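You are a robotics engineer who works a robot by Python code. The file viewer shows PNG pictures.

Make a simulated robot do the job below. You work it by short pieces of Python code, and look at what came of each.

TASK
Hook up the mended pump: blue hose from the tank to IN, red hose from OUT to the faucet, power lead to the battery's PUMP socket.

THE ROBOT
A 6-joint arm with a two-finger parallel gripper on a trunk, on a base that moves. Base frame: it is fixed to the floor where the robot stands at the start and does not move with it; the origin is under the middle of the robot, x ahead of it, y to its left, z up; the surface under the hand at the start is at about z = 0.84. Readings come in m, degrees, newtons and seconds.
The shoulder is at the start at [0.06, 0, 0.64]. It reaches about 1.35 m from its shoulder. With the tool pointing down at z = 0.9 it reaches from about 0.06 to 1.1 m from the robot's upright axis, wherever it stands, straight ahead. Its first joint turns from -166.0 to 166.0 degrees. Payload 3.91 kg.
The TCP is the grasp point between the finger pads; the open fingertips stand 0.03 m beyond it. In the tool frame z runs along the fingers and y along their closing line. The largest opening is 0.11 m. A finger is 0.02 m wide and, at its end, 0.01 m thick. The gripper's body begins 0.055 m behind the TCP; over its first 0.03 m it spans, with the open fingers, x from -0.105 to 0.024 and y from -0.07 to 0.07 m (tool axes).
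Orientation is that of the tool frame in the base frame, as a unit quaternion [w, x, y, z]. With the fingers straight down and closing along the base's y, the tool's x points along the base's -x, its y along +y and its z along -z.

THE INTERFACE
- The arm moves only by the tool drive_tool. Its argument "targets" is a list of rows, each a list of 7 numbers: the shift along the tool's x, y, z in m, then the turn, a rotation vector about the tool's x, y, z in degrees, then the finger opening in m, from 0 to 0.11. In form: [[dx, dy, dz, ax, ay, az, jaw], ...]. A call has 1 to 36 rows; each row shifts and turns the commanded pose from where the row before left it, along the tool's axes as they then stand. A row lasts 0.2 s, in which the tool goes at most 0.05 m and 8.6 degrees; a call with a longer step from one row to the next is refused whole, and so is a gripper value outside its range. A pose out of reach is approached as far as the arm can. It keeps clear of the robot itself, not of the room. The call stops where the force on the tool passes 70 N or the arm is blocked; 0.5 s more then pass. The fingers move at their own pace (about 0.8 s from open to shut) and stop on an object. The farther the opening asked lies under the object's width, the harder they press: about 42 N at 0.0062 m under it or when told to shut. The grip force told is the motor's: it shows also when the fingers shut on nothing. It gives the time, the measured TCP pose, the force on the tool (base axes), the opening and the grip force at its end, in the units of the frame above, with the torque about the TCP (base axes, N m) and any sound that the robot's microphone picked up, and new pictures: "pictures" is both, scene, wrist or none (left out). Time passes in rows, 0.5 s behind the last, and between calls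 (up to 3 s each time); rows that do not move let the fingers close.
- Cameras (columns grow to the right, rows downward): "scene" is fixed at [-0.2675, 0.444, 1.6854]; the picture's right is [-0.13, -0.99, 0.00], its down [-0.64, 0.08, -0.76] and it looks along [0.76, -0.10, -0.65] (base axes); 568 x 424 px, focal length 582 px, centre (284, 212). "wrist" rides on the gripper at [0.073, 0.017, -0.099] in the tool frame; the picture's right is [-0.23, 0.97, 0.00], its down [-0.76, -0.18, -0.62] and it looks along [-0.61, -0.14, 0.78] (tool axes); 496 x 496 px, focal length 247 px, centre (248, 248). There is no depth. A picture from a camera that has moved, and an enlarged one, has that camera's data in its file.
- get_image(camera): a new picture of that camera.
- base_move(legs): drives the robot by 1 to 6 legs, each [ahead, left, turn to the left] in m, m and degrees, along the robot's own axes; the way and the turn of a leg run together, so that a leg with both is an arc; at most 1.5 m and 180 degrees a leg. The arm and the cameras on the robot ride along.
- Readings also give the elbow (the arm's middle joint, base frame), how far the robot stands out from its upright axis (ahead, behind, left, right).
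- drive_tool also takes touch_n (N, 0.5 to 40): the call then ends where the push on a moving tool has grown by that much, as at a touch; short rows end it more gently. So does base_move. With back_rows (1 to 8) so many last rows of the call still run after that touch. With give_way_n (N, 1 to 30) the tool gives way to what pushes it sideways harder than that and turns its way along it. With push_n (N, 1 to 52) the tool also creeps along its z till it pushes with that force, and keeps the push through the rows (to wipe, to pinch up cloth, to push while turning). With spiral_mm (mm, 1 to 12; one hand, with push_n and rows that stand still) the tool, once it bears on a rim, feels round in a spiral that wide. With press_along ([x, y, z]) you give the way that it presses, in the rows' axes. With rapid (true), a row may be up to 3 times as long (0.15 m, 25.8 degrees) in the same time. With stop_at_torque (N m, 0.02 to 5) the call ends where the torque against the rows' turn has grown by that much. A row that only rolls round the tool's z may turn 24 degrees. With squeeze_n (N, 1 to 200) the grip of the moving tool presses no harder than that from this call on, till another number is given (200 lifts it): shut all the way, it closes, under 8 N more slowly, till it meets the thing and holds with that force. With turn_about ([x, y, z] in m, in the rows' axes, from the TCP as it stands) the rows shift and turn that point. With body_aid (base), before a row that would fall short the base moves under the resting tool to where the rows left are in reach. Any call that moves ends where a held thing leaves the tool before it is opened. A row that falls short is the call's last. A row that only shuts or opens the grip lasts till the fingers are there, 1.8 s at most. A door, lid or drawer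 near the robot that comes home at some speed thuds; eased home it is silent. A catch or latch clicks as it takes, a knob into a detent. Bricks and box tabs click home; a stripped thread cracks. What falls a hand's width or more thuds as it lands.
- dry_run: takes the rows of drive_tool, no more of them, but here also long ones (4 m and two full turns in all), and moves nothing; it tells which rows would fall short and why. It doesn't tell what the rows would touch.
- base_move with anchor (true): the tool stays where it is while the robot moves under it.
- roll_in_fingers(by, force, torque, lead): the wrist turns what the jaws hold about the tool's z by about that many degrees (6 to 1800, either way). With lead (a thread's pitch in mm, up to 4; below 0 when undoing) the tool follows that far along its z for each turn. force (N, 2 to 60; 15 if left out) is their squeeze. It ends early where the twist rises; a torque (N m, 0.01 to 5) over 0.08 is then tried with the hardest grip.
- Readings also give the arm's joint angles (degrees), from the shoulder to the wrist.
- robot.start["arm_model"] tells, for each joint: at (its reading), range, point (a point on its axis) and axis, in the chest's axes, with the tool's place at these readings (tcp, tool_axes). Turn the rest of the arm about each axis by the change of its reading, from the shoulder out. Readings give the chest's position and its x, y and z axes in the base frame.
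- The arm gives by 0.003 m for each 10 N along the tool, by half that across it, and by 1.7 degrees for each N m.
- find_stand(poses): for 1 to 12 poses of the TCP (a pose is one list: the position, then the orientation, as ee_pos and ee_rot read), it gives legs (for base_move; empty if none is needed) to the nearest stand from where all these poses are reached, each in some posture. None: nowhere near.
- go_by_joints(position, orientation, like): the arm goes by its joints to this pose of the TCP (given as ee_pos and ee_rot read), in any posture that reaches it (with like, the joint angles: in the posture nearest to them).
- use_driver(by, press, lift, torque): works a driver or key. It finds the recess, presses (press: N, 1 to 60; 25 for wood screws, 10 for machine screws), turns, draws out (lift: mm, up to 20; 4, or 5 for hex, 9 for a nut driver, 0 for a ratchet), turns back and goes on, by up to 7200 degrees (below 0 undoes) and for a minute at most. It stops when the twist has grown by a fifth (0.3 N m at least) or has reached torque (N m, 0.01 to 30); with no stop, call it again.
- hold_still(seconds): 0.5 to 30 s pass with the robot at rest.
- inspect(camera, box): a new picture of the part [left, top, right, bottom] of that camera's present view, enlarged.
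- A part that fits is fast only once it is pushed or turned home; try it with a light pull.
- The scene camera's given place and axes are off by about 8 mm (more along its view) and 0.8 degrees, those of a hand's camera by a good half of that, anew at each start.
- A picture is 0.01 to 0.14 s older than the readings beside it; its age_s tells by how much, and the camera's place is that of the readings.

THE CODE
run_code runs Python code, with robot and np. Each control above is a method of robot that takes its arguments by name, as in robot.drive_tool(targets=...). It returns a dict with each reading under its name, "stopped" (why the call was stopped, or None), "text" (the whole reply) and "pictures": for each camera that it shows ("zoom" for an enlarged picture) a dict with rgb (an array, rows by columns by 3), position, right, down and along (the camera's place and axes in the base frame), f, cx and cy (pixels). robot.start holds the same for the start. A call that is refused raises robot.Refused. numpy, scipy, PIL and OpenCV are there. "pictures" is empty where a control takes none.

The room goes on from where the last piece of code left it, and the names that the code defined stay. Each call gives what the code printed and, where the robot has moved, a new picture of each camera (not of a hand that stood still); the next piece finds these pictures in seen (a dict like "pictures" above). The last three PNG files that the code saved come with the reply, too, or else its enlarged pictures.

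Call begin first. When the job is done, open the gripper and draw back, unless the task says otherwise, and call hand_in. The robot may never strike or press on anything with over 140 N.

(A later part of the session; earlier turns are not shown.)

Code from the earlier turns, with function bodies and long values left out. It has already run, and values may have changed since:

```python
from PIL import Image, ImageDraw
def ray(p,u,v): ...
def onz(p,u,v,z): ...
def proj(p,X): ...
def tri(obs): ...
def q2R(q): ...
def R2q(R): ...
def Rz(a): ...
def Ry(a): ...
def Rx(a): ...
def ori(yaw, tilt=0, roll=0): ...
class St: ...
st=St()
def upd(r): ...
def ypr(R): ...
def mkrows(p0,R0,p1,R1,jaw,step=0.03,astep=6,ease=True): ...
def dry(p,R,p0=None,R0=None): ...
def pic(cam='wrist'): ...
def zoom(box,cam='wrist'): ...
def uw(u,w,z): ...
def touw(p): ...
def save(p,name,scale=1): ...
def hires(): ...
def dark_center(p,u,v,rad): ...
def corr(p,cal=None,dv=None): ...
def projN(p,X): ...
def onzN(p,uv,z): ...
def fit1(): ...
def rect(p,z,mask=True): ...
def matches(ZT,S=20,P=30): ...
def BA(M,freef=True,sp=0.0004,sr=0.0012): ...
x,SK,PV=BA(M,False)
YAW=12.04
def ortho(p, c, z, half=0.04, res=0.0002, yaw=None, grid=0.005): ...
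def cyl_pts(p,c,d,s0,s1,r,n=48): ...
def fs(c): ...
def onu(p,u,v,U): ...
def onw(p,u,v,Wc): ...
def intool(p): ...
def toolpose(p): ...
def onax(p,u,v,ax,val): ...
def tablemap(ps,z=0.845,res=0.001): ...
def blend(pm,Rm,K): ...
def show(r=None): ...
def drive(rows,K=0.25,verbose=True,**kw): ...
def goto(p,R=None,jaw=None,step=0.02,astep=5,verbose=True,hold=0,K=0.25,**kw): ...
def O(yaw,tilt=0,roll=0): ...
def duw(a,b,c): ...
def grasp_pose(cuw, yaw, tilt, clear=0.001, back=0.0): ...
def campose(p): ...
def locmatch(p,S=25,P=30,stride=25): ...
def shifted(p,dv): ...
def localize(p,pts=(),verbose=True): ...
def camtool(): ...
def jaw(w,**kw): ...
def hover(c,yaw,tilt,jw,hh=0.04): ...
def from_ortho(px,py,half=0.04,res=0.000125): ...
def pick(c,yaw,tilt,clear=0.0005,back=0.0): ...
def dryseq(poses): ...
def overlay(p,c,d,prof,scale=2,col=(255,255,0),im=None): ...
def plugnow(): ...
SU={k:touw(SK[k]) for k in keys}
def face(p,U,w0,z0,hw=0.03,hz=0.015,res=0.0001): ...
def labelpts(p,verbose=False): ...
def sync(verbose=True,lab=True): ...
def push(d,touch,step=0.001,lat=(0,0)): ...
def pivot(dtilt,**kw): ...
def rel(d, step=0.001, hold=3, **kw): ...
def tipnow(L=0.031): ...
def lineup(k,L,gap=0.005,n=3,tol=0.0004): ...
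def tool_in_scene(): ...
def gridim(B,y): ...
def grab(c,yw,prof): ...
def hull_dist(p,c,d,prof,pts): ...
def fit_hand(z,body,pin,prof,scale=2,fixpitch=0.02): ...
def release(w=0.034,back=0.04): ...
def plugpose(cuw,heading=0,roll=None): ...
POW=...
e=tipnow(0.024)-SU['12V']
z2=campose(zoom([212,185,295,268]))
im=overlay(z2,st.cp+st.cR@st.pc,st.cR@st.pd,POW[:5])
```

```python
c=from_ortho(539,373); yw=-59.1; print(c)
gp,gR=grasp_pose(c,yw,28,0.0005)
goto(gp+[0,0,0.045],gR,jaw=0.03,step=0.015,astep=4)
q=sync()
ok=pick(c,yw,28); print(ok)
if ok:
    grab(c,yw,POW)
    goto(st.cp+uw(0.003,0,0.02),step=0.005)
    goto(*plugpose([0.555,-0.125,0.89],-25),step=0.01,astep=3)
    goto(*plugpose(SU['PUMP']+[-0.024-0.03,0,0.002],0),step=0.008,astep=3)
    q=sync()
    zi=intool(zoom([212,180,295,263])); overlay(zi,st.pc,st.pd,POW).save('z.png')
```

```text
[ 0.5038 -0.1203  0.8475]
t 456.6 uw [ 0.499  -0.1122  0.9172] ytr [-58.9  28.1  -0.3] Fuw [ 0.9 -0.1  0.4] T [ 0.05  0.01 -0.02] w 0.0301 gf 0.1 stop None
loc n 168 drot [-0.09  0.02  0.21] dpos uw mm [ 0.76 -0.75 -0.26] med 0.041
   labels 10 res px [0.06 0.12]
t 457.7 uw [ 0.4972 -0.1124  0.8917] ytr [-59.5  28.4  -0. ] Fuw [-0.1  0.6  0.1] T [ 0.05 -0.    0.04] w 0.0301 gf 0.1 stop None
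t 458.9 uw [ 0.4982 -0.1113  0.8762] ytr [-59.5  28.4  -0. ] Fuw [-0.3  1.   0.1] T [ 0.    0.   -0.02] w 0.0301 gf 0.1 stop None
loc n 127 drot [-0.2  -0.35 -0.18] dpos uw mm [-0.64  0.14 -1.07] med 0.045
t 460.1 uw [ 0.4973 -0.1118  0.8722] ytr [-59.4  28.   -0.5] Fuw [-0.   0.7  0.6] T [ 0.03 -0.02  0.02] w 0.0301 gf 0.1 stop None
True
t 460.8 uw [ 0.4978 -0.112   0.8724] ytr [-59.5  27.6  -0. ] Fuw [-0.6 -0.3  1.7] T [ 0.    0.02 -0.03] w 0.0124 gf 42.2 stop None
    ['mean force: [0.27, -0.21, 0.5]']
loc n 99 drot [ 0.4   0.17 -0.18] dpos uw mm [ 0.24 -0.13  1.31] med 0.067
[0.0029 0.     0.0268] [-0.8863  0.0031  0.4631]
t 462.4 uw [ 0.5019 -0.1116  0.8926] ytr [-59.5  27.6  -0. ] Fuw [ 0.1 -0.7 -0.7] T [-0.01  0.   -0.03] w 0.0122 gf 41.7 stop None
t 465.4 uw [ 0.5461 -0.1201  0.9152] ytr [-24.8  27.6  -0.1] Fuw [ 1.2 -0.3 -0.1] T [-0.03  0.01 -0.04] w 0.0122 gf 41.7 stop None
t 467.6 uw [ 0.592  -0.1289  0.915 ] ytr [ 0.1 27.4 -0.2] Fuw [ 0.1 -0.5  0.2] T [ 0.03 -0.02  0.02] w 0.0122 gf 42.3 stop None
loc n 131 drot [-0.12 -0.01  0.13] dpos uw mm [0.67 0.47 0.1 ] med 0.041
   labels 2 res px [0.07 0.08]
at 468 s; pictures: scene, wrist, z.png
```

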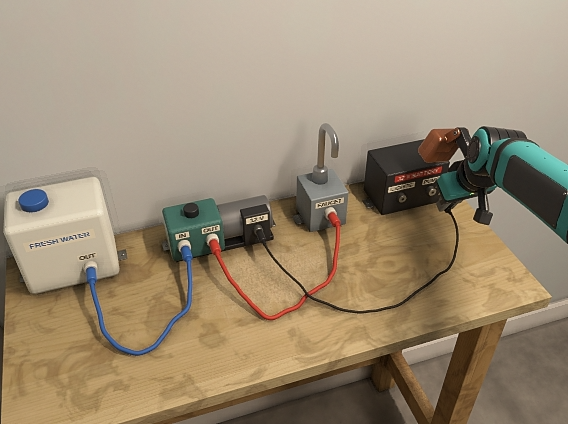

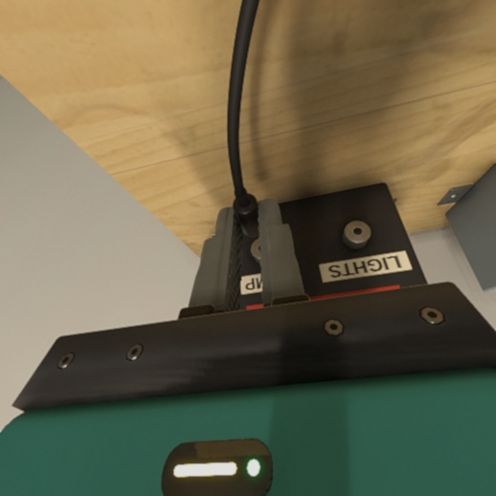

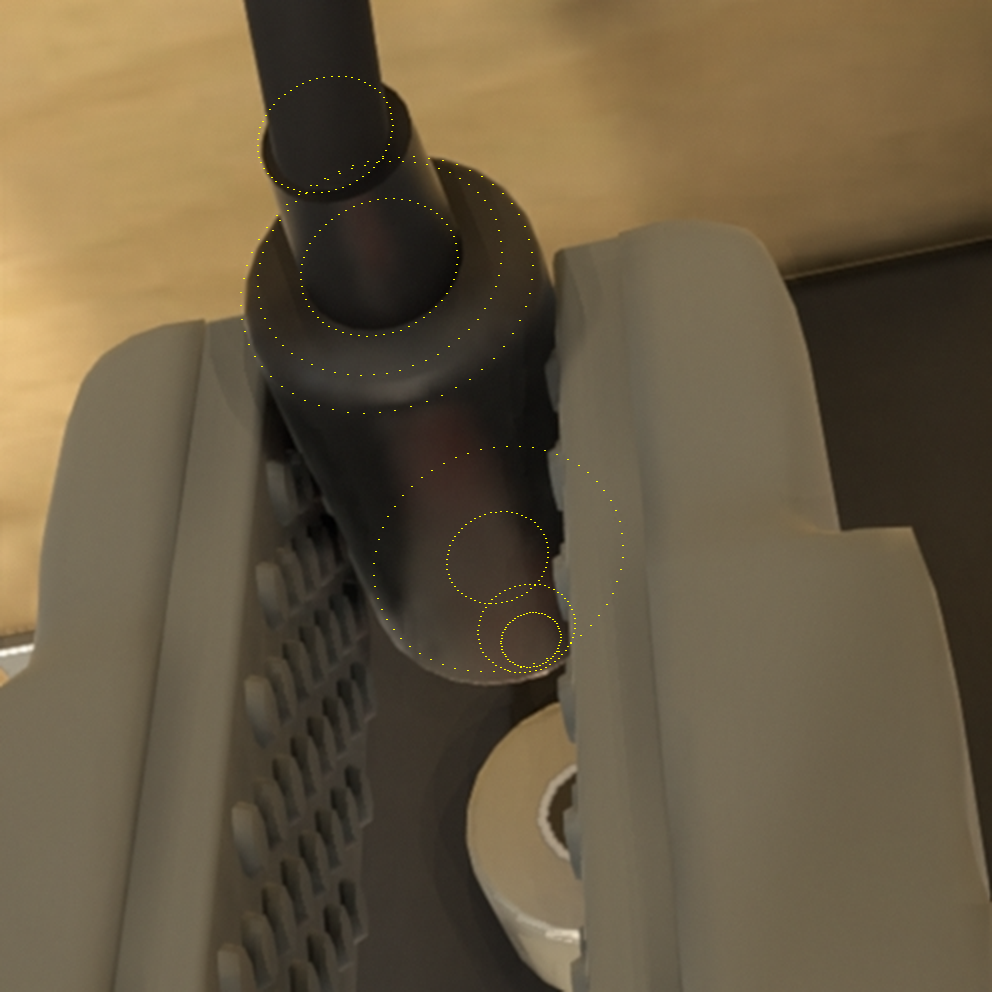

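```python
up=st.cR.T@np.array([0,0,1.])
st.pc=st.pc+up*0.0005+np.array([0,0.0002,0]); st.pd=st.pd+up*0.009; st.pd/=np.linalg.norm(st.pd)
e=lineup('PUMP',0.024,gap=0.003,n=4,tol=0.00045)
z2=campose(zoom([212,185,295,268])); 
im=overlay(z2,st.cp+st.cR@st.pc,st.cR@st.pd,POW)
overlay(z2,SK['PUMP'],uw(1,0,0),[(0,0.009),(0,0.0031)],im=im,col=(255,0,0)).save('z.png')
save(zoom([385,150,485,225],'scene'),'s.png',1.5)
```

```text
t 469.2 uw [ 0.617  -0.128   0.9128] ytr [ 0.1 26.9  0. ] Fuw [-0.2  0.4  0.2] T [ 0.03 -0.03  0.01] w 0.0122 gf 41.7 stop None
    ['mean force: [-0.14, -0.35, -0.16]']
loc n 57 drot [-0.02  0.13  0.17] dpos uw mm [-0.87 -0.35 -0.83] med 0.064
   labels 2 res px [0.01 0.04]
tip-socket mm [-3.99  0.1  -1.16] dir [ 1.      0.003  -0.0022]
t 470.0 uw [ 0.6169 -0.1301  0.9126] ytr [-0.2 27.1 -0. ] Fuw [-0.3 -0.  -1. ] T [0.   0.01 0.01] w 0.0122 gf 42.2 stop None
    ['mean force: [0.04, -0.36, -0.41]']
loc n 56 drot [-0.05 -0.23 -0.28] dpos uw mm [ 0.13  0.65 -0.47] med 0.088
   labels 2 res px [0.08 0.12]
tip-socket mm [-2.67 -0.19  0.1 ] dir [ 1.     -0.0049  0.0037]
at 470 s; pictures: scene, wrist, z.png, s.png
```

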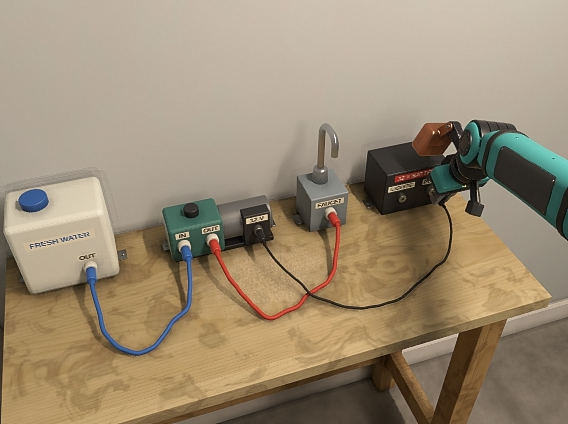

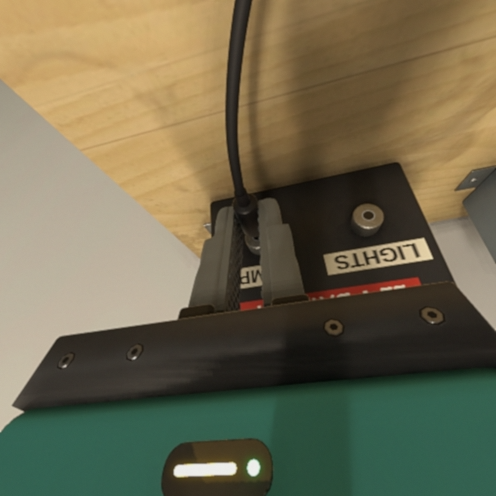

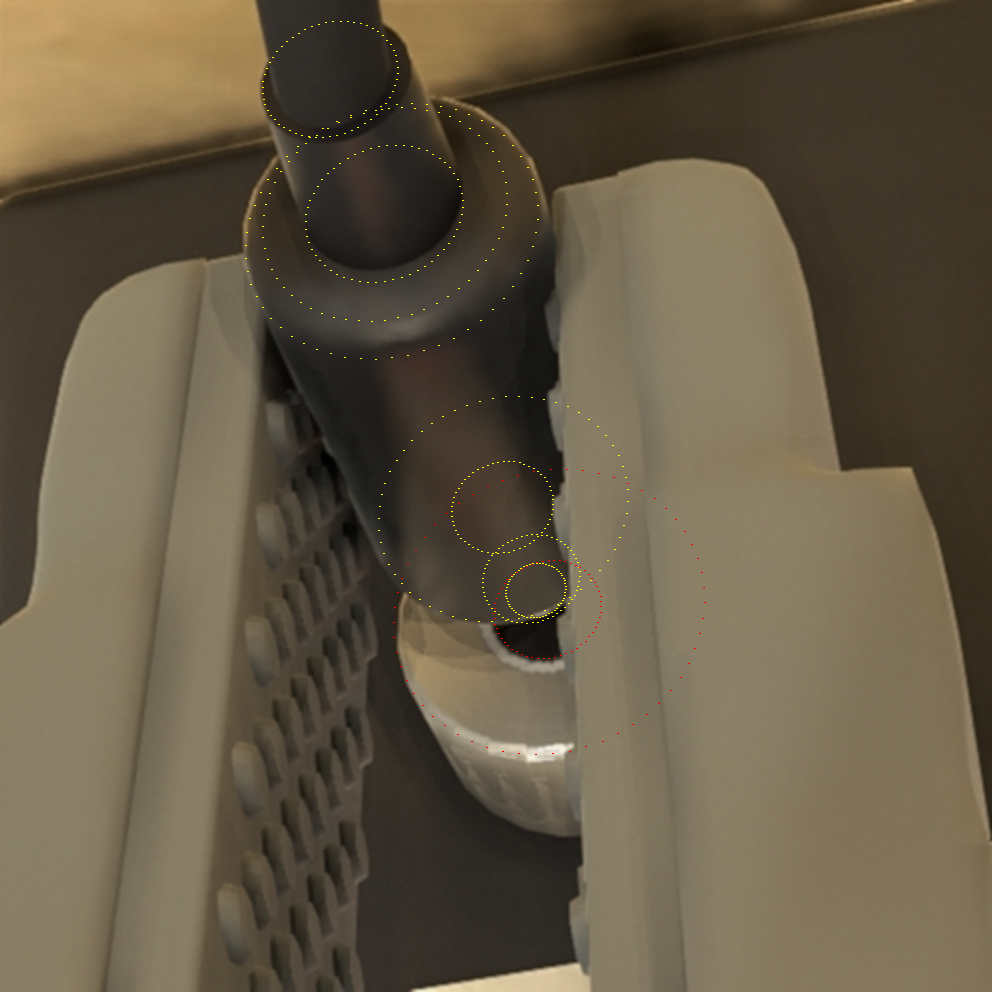

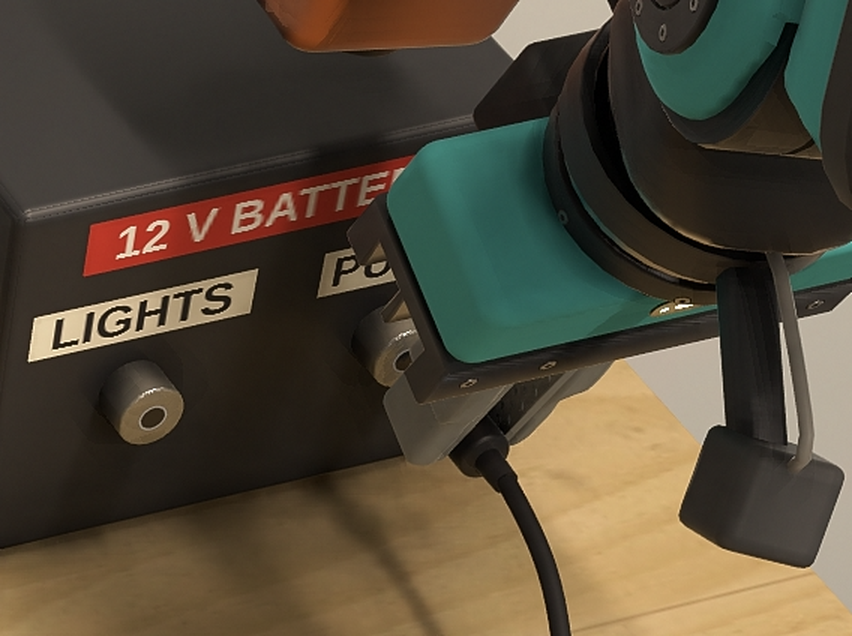

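```python
r=push(0.009,5,step=0.0008,lat=(0.0002,0.0))
q=sync(); e=tipnow(0.024)-SU['PUMP']; print(plugnow(),np.round(e*1000,2))
if e[0]>0.003:
    r=rel([0.0165-e[0]-(0.0015 if not r['stopped'] else 0),0,0],touch_n=18)
    q=sync(); e=tipnow(0.024)-SU['PUMP']; print(plugnow(),np.round(e*1000,2))
z2=campose(zoom([212,185,295,268])); 
im=overlay(z2,st.cp+st.cR@st.pc,st.cR@st.pd,POW[:5])
overlay(z2,SK['PUMP'],uw(1,0,0),[(0,0.009)],im=im,col=(255,0,0)).save('z.png')
```

```text
t 472.6 uw [ 0.6237 -0.1282  0.9135] ytr [-0.3 26.7  0.1] Fuw [ 0.7 -0.1  0.7] T [-0.04 -0.   -0.01] w 0.0122 gf 41.9 stop stopped in row 10: the force on the tool changed by as much as was asked; the commanded pose now lies on the row's line, as far along as the tool got
    ["stopped in row 10: the force on the tool changed by as much as was asked; the commanded pose now lies on the row's line, as far along as the tool got"]
loc n 49 drot [ 0.   -0.08  0.18] dpos uw mm [ 0.01 -0.48 -0.04] med 0.079
   labels 1 res px [0.13 0.14]
(array([ 0.6333, -0.1279,  0.8889]), array([ 1.    , -0.003 , -0.0045])) [2.66 0.27 0.29]
at 473 s; pictures: scene, wrist, z.png
```

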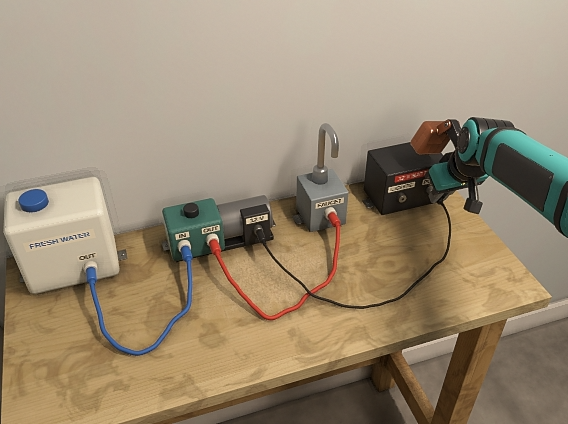

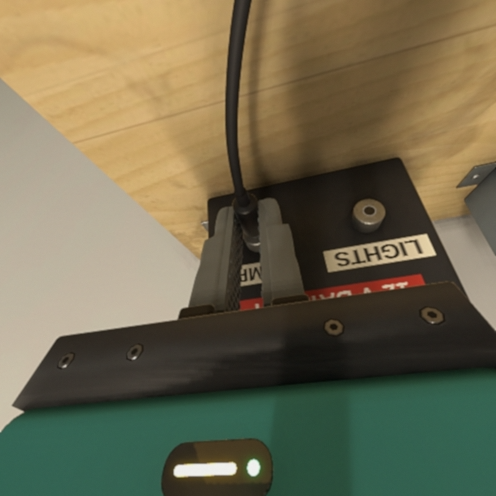

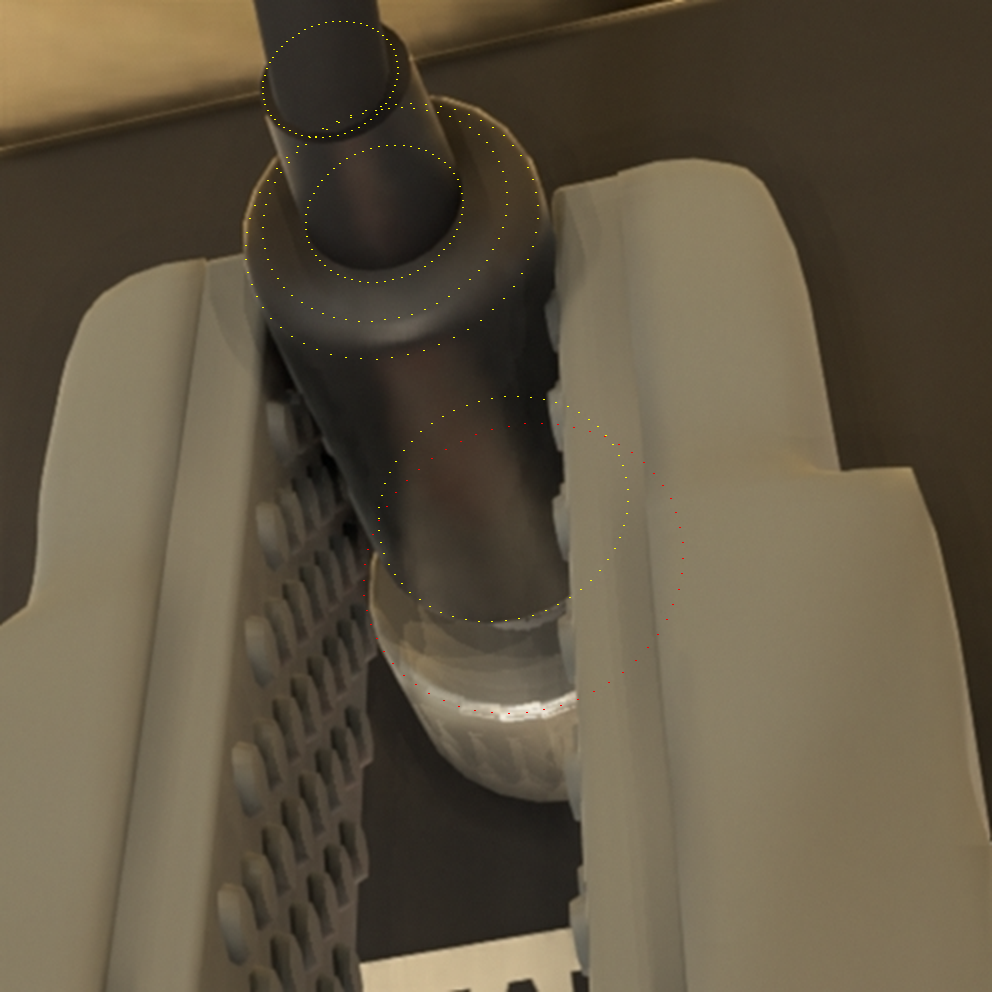

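```python
r=rel([0.013,0,0],touch_n=18)
q=sync(); e=tipnow(0.024)-SU['PUMP']; print(plugnow(),np.round(e*1000,2))
z2=campose(zoom([212,185,295,268])); 
im=overlay(z2,st.cp+st.cR@st.pc,st.cR@st.pd,POW[:5])
overlay(z2,SK['PUMP'],uw(1,0,0),[(0,0.009)],im=im,col=(255,0,0)).save('z.png')
```

```text
t 475.6 uw [ 0.6286 -0.1279  0.9144] ytr [-0.3 26.5 -0.3] Fuw [-2.2 -1.2 -0.9] T [-0.03  0.07  0.01] w 0.0122 gf 42.1 stop stopped in row 13: the force on the tool changed by as much as was asked; the commanded pose now lies on the row's line, as far along as the tool got
    ['heard: snap', "stopped in row 13: the force on the tool changed by as much as was asked; the commanded pose now lies on the row's line, as far along as the tool got"]
loc n 38 drot [-0.3   0.02  0.02] dpos uw mm [ 1.88 -0.14 -0.57] med 0.081
   labels 2 res px [0.14 0.09]
(array([ 0.6399, -0.1279,  0.889 ]), array([ 1.    , -0.0027, -0.0059])) [9.25 0.22 0.38]
at 476 s; pictures: scene, wrist, z.png
```

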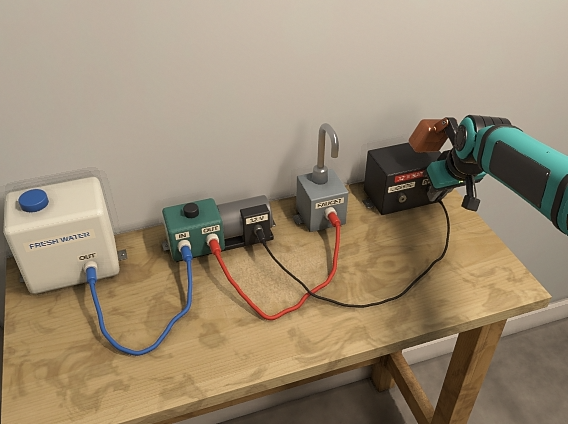

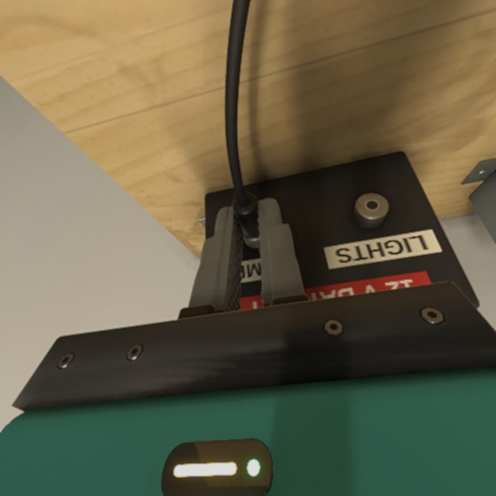

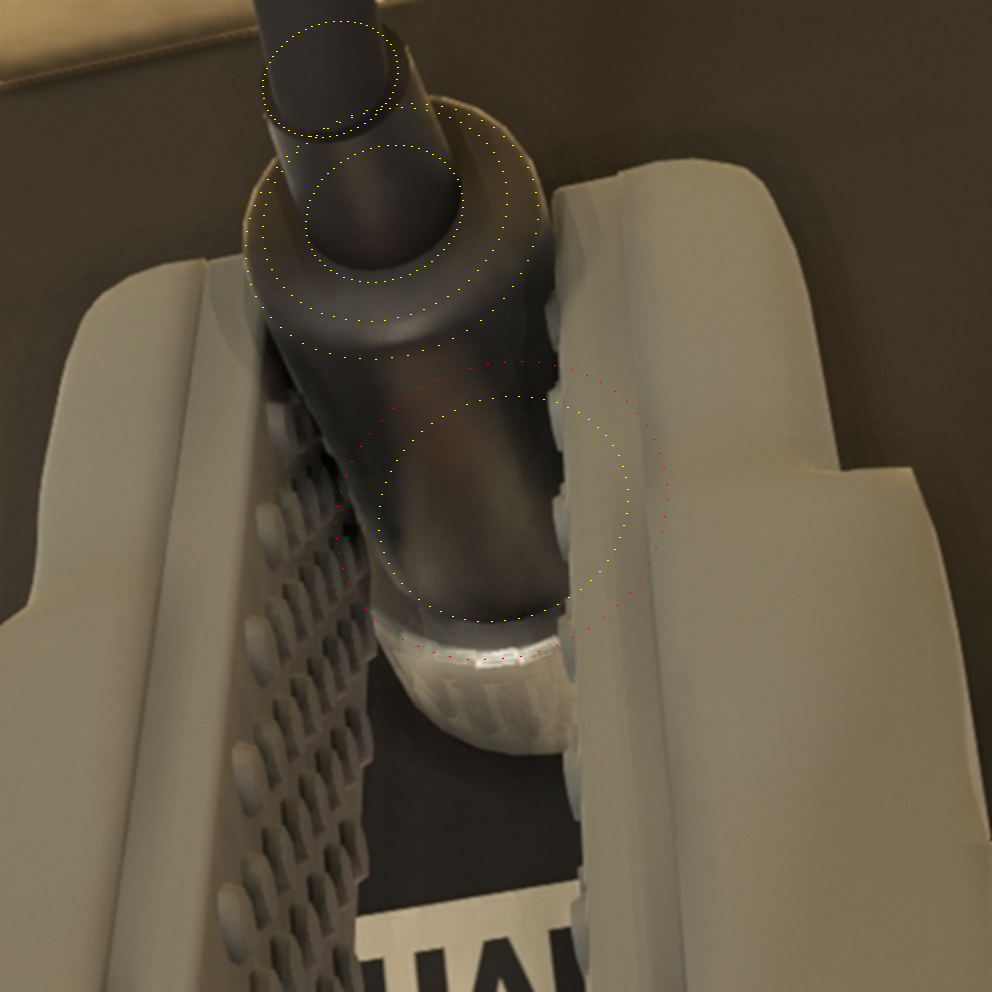

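```python
r=rel([-0.002,0,0])
q=sync(); print(plugnow())
r=rel([0.001,0,0]); release(0.03,0.07)
def sideview(k,du=0.0,w_off=-0.035,head=80):
    # camera above and beside the socket
    goto(uw(0.56,SU[k][1]+w_off,1.02),O(head,5),jaw=0.10,step=0.025,astep=6,verbose=False)
    q=sync(verbose=False); return q
def plugzoom(q,k):
    a=proj(q,SK[k]-uw(0.008,0,0))/3.00606
    z=campose(zoom([a[0]-42,a[1]-42,a[0]+41,a[1]+41])); return z
goto(uw(0.53,-0.12,1.04),O(0,5),step=0.02)
out=[]
q=sideview('PUMP',w_off=0.02,head=70)
z=plugzoom(q,'PUMP'); out.append(z['rgb'])
Image.fromarray(out[0]).resize((744,744)).save('z.png')
```

```text
t 476.8 uw [ 0.6282 -0.1281  0.9139] ytr [-0.4 27.3 -0. ] Fuw [ 4.3 -1.1  0.9] T [-0.04 -0.08 -0.03] w 0.0122 gf 42.2 stop None
    ['mean force: [3.36, -0.6, 0.83]']
loc n 41 drot [ 0.37 -0.35 -0.12] dpos uw mm [ 1.75 -0.35 -1.16] med 0.105
   labels 2 res px [0.19 0.12]
(array([ 0.64  , -0.1279,  0.8888]), array([ 1.    , -0.0048,  0.0014]))
t 477.7 uw [ 0.6282 -0.1281  0.914 ] ytr [-0.2 27.1  0.1] Fuw [ 1.3 -0.2  0.5] T [ 0.01 -0.06 -0.02] w 0.0122 gf 42.0 stop None
    ['mean force: [1.06, -0.48, 0.77]']
t 478.3 uw [ 0.6294 -0.128   0.9142] ytr [-0.2 27.1  0.1] Fuw [ 0.3  0.  -0.6] T [-0.02  0.01  0.01] w 0.0303 gf 0.1 stop None
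    ['mean force: [0.44, -0.3, 0.31]']
t 480.0 uw [ 0.62   -0.1289  0.9438] ytr [-0.2 27.1  0.1] Fuw [-0.7  0.  -0.5] T [ 0.    0.   -0.01] w 0.0303 gf 0.2 stop None
t 481.9 uw [ 0.5511 -0.1291  1.0043] ytr [-0.3 27.2  0. ] Fuw [-0.5 -0.1  0. ] T [0.01 0.01 0.02] w 0.0303 gf 0.1 stop None
t 483.5 uw [ 0.5299 -0.1182  1.0401] ytr [-0.1  5.1 -0.1] Fuw [ 0.2 -0.5 -0.2] T [ 0.02 -0.01 -0.03] w 0.0303 gf 0.0 stop None
at 486 s; pictures: scene, wrist, z.png
```

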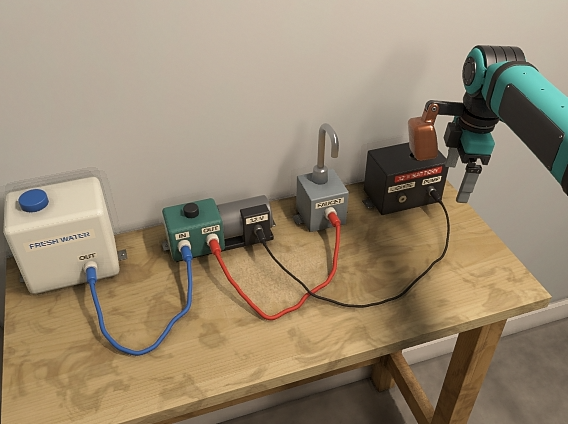

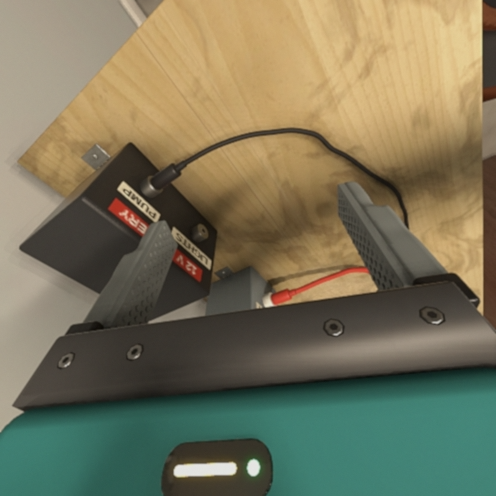

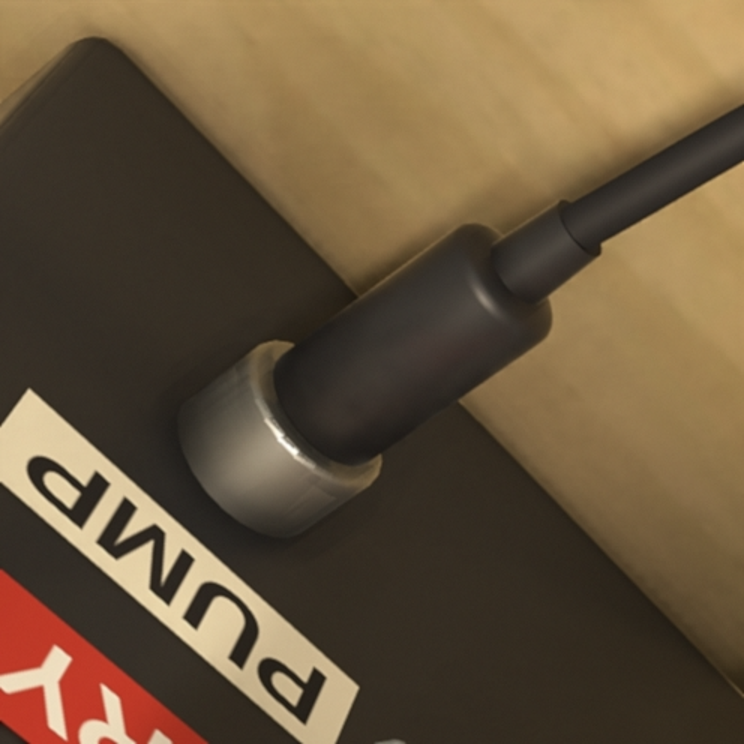

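```python
out=[]
goto(uw(0.54,-0.08,1.03),O(88,5),step=0.02,verbose=False)
for k,w_ in (('FAU',0.125),('12V',0.29),('OUT',0.375),('IN',0.43),('TANK',0.605)):
    goto(uw(0.545,w_,1.02),O(88,5),step=0.025,verbose=False)
    q=sync(verbose=False); out.append(plugzoom(q,k)['rgb'])
out.append(np.zeros_like(out[0]))
Image.fromarray(np.vstack([np.hstack(out[:3]),np.hstack(out[3:])])).save('z.png')
show()
```

```text
t 496.4 uw [0.5448 0.606  1.0221] ytr [88.1  5.3 -0.1] Fuw [ 0.   0.  -0.4] T [ 0.01  0.01 -0.03] w 0.1005 gf 0.0 stop None
at 496 s; pictures: scene, wrist, z.png
```

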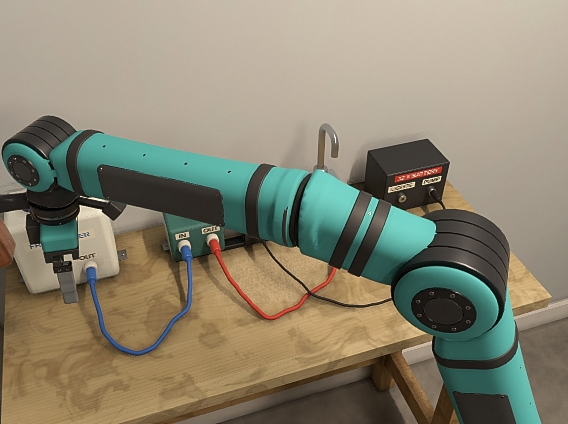

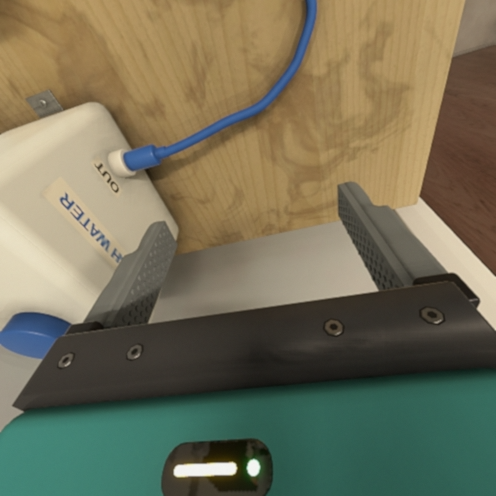

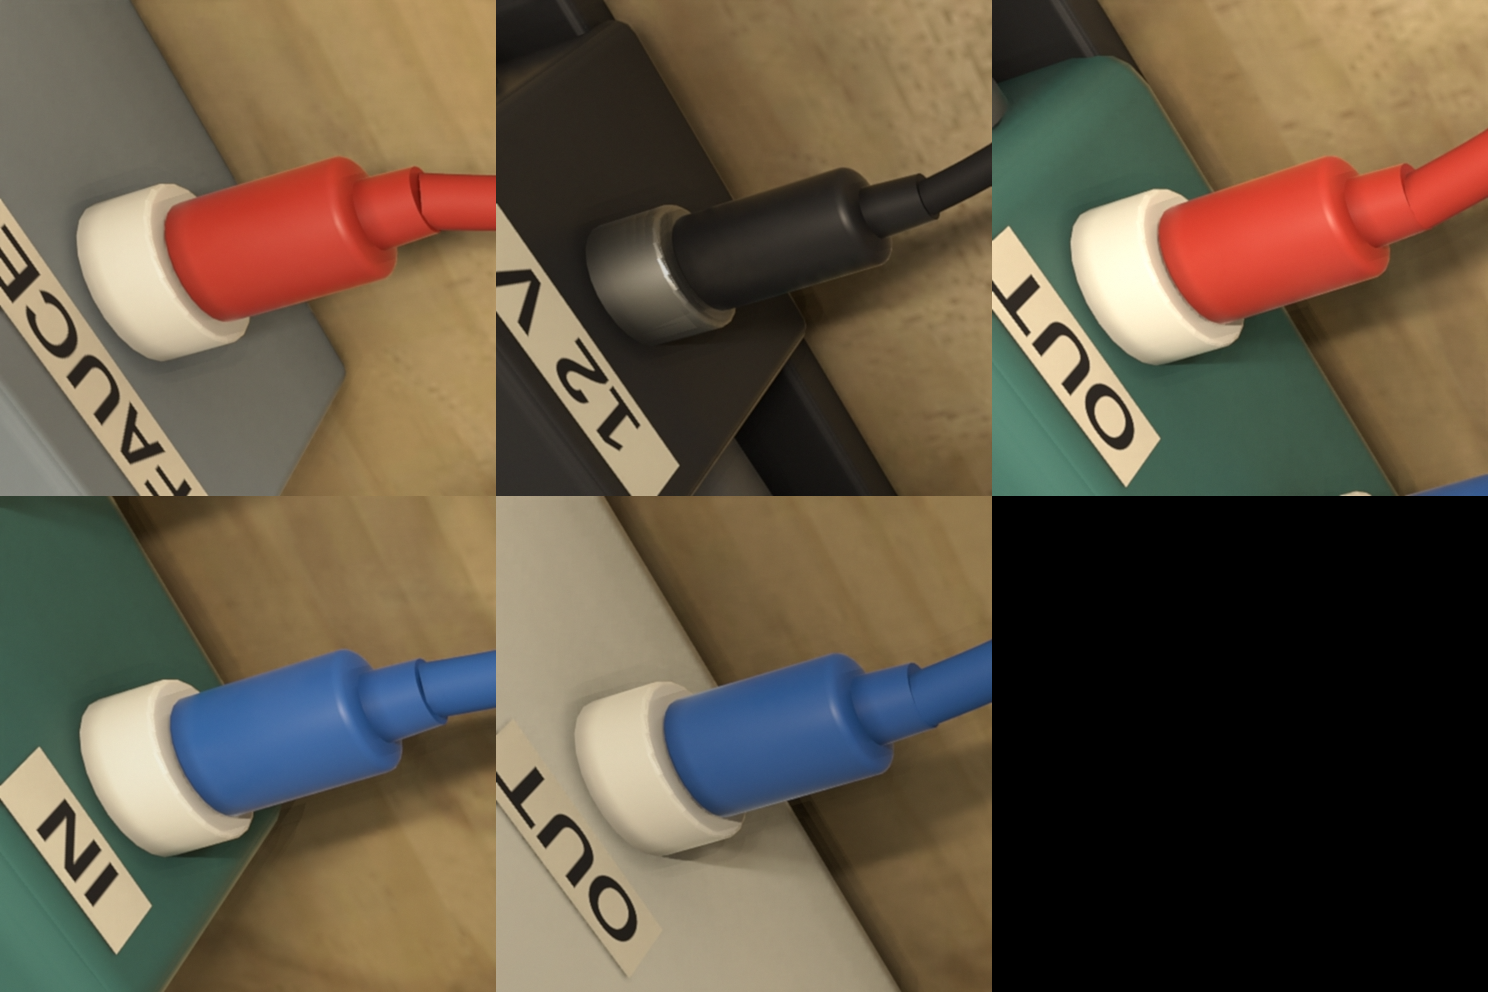

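```python
goto(uw(0.47,0.50,1.12),O(60,0),jaw=0.11,step=0.025)
goto(uw(0.45,-0.10,1.17),O(0,0),step=0.035)
r=robot.hold_still(seconds=3); show(r)
save(zoom([0,110,500,400],'scene'),'s.png',2)
```

```text
t 498.4 uw [0.4713 0.4991 1.1181] ytr [59.8  0.1  0.1] Fuw [ 0.2  0.6 -0.3] T [ 0.01 -0.    0.01] w 0.1101 gf 0.0 stop None
t 502.5 uw [ 0.4505 -0.1019  1.1713] ytr [-0.2 -0.1  0.1] Fuw [ 0.1 -0.3 -0.1] T [ 0.02  0.05 -0.05] w 0.1101 gf 0.0 stop None
t 505.5 uw [ 0.4509 -0.1022  1.1714] ytr [-0.1 -0.2 -0.1] Fuw [0.6 0.2 0.4] T [-0.01  0.01 -0.02] w 0.1101 gf 0.0 stop None
    ['mean force: [0.09, -0.03, 0.08]']
at 505 s; pictures: scene, wrist, s.png
```

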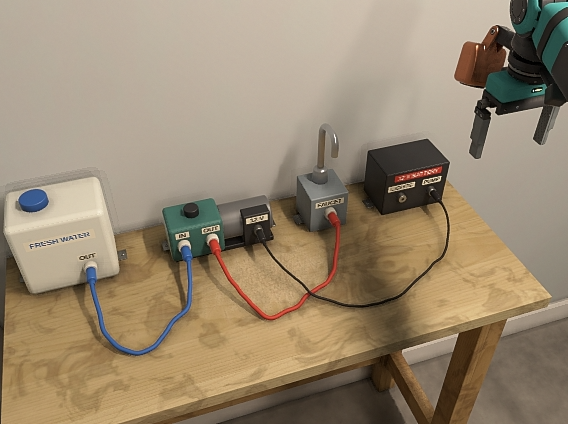

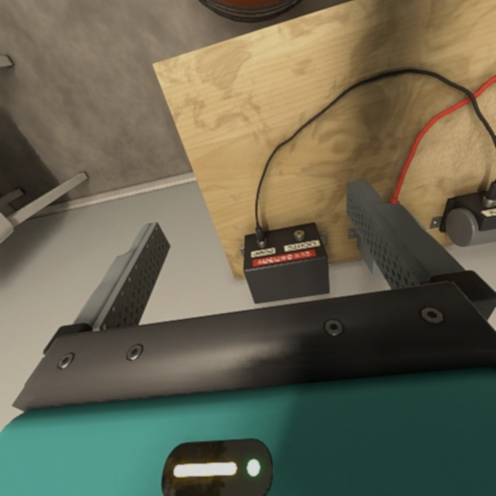

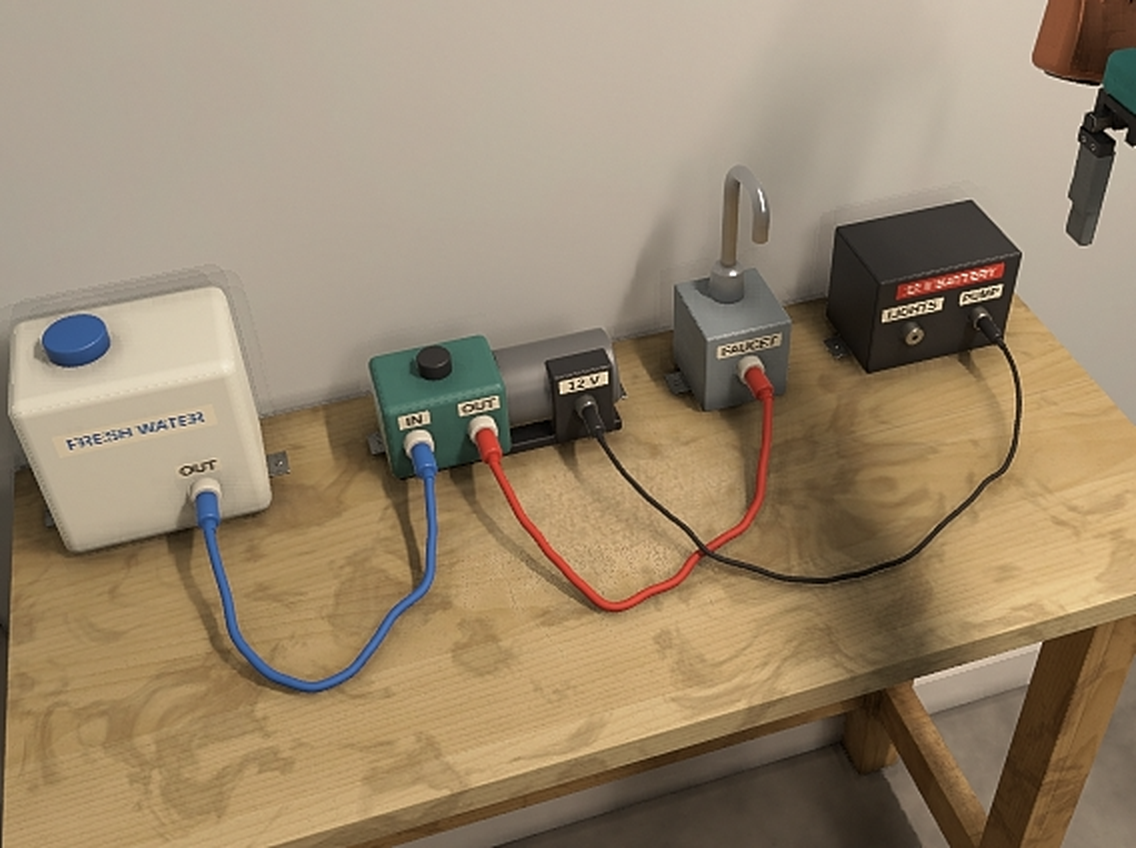

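Request:
hand_in()

```text
Handed in.
```

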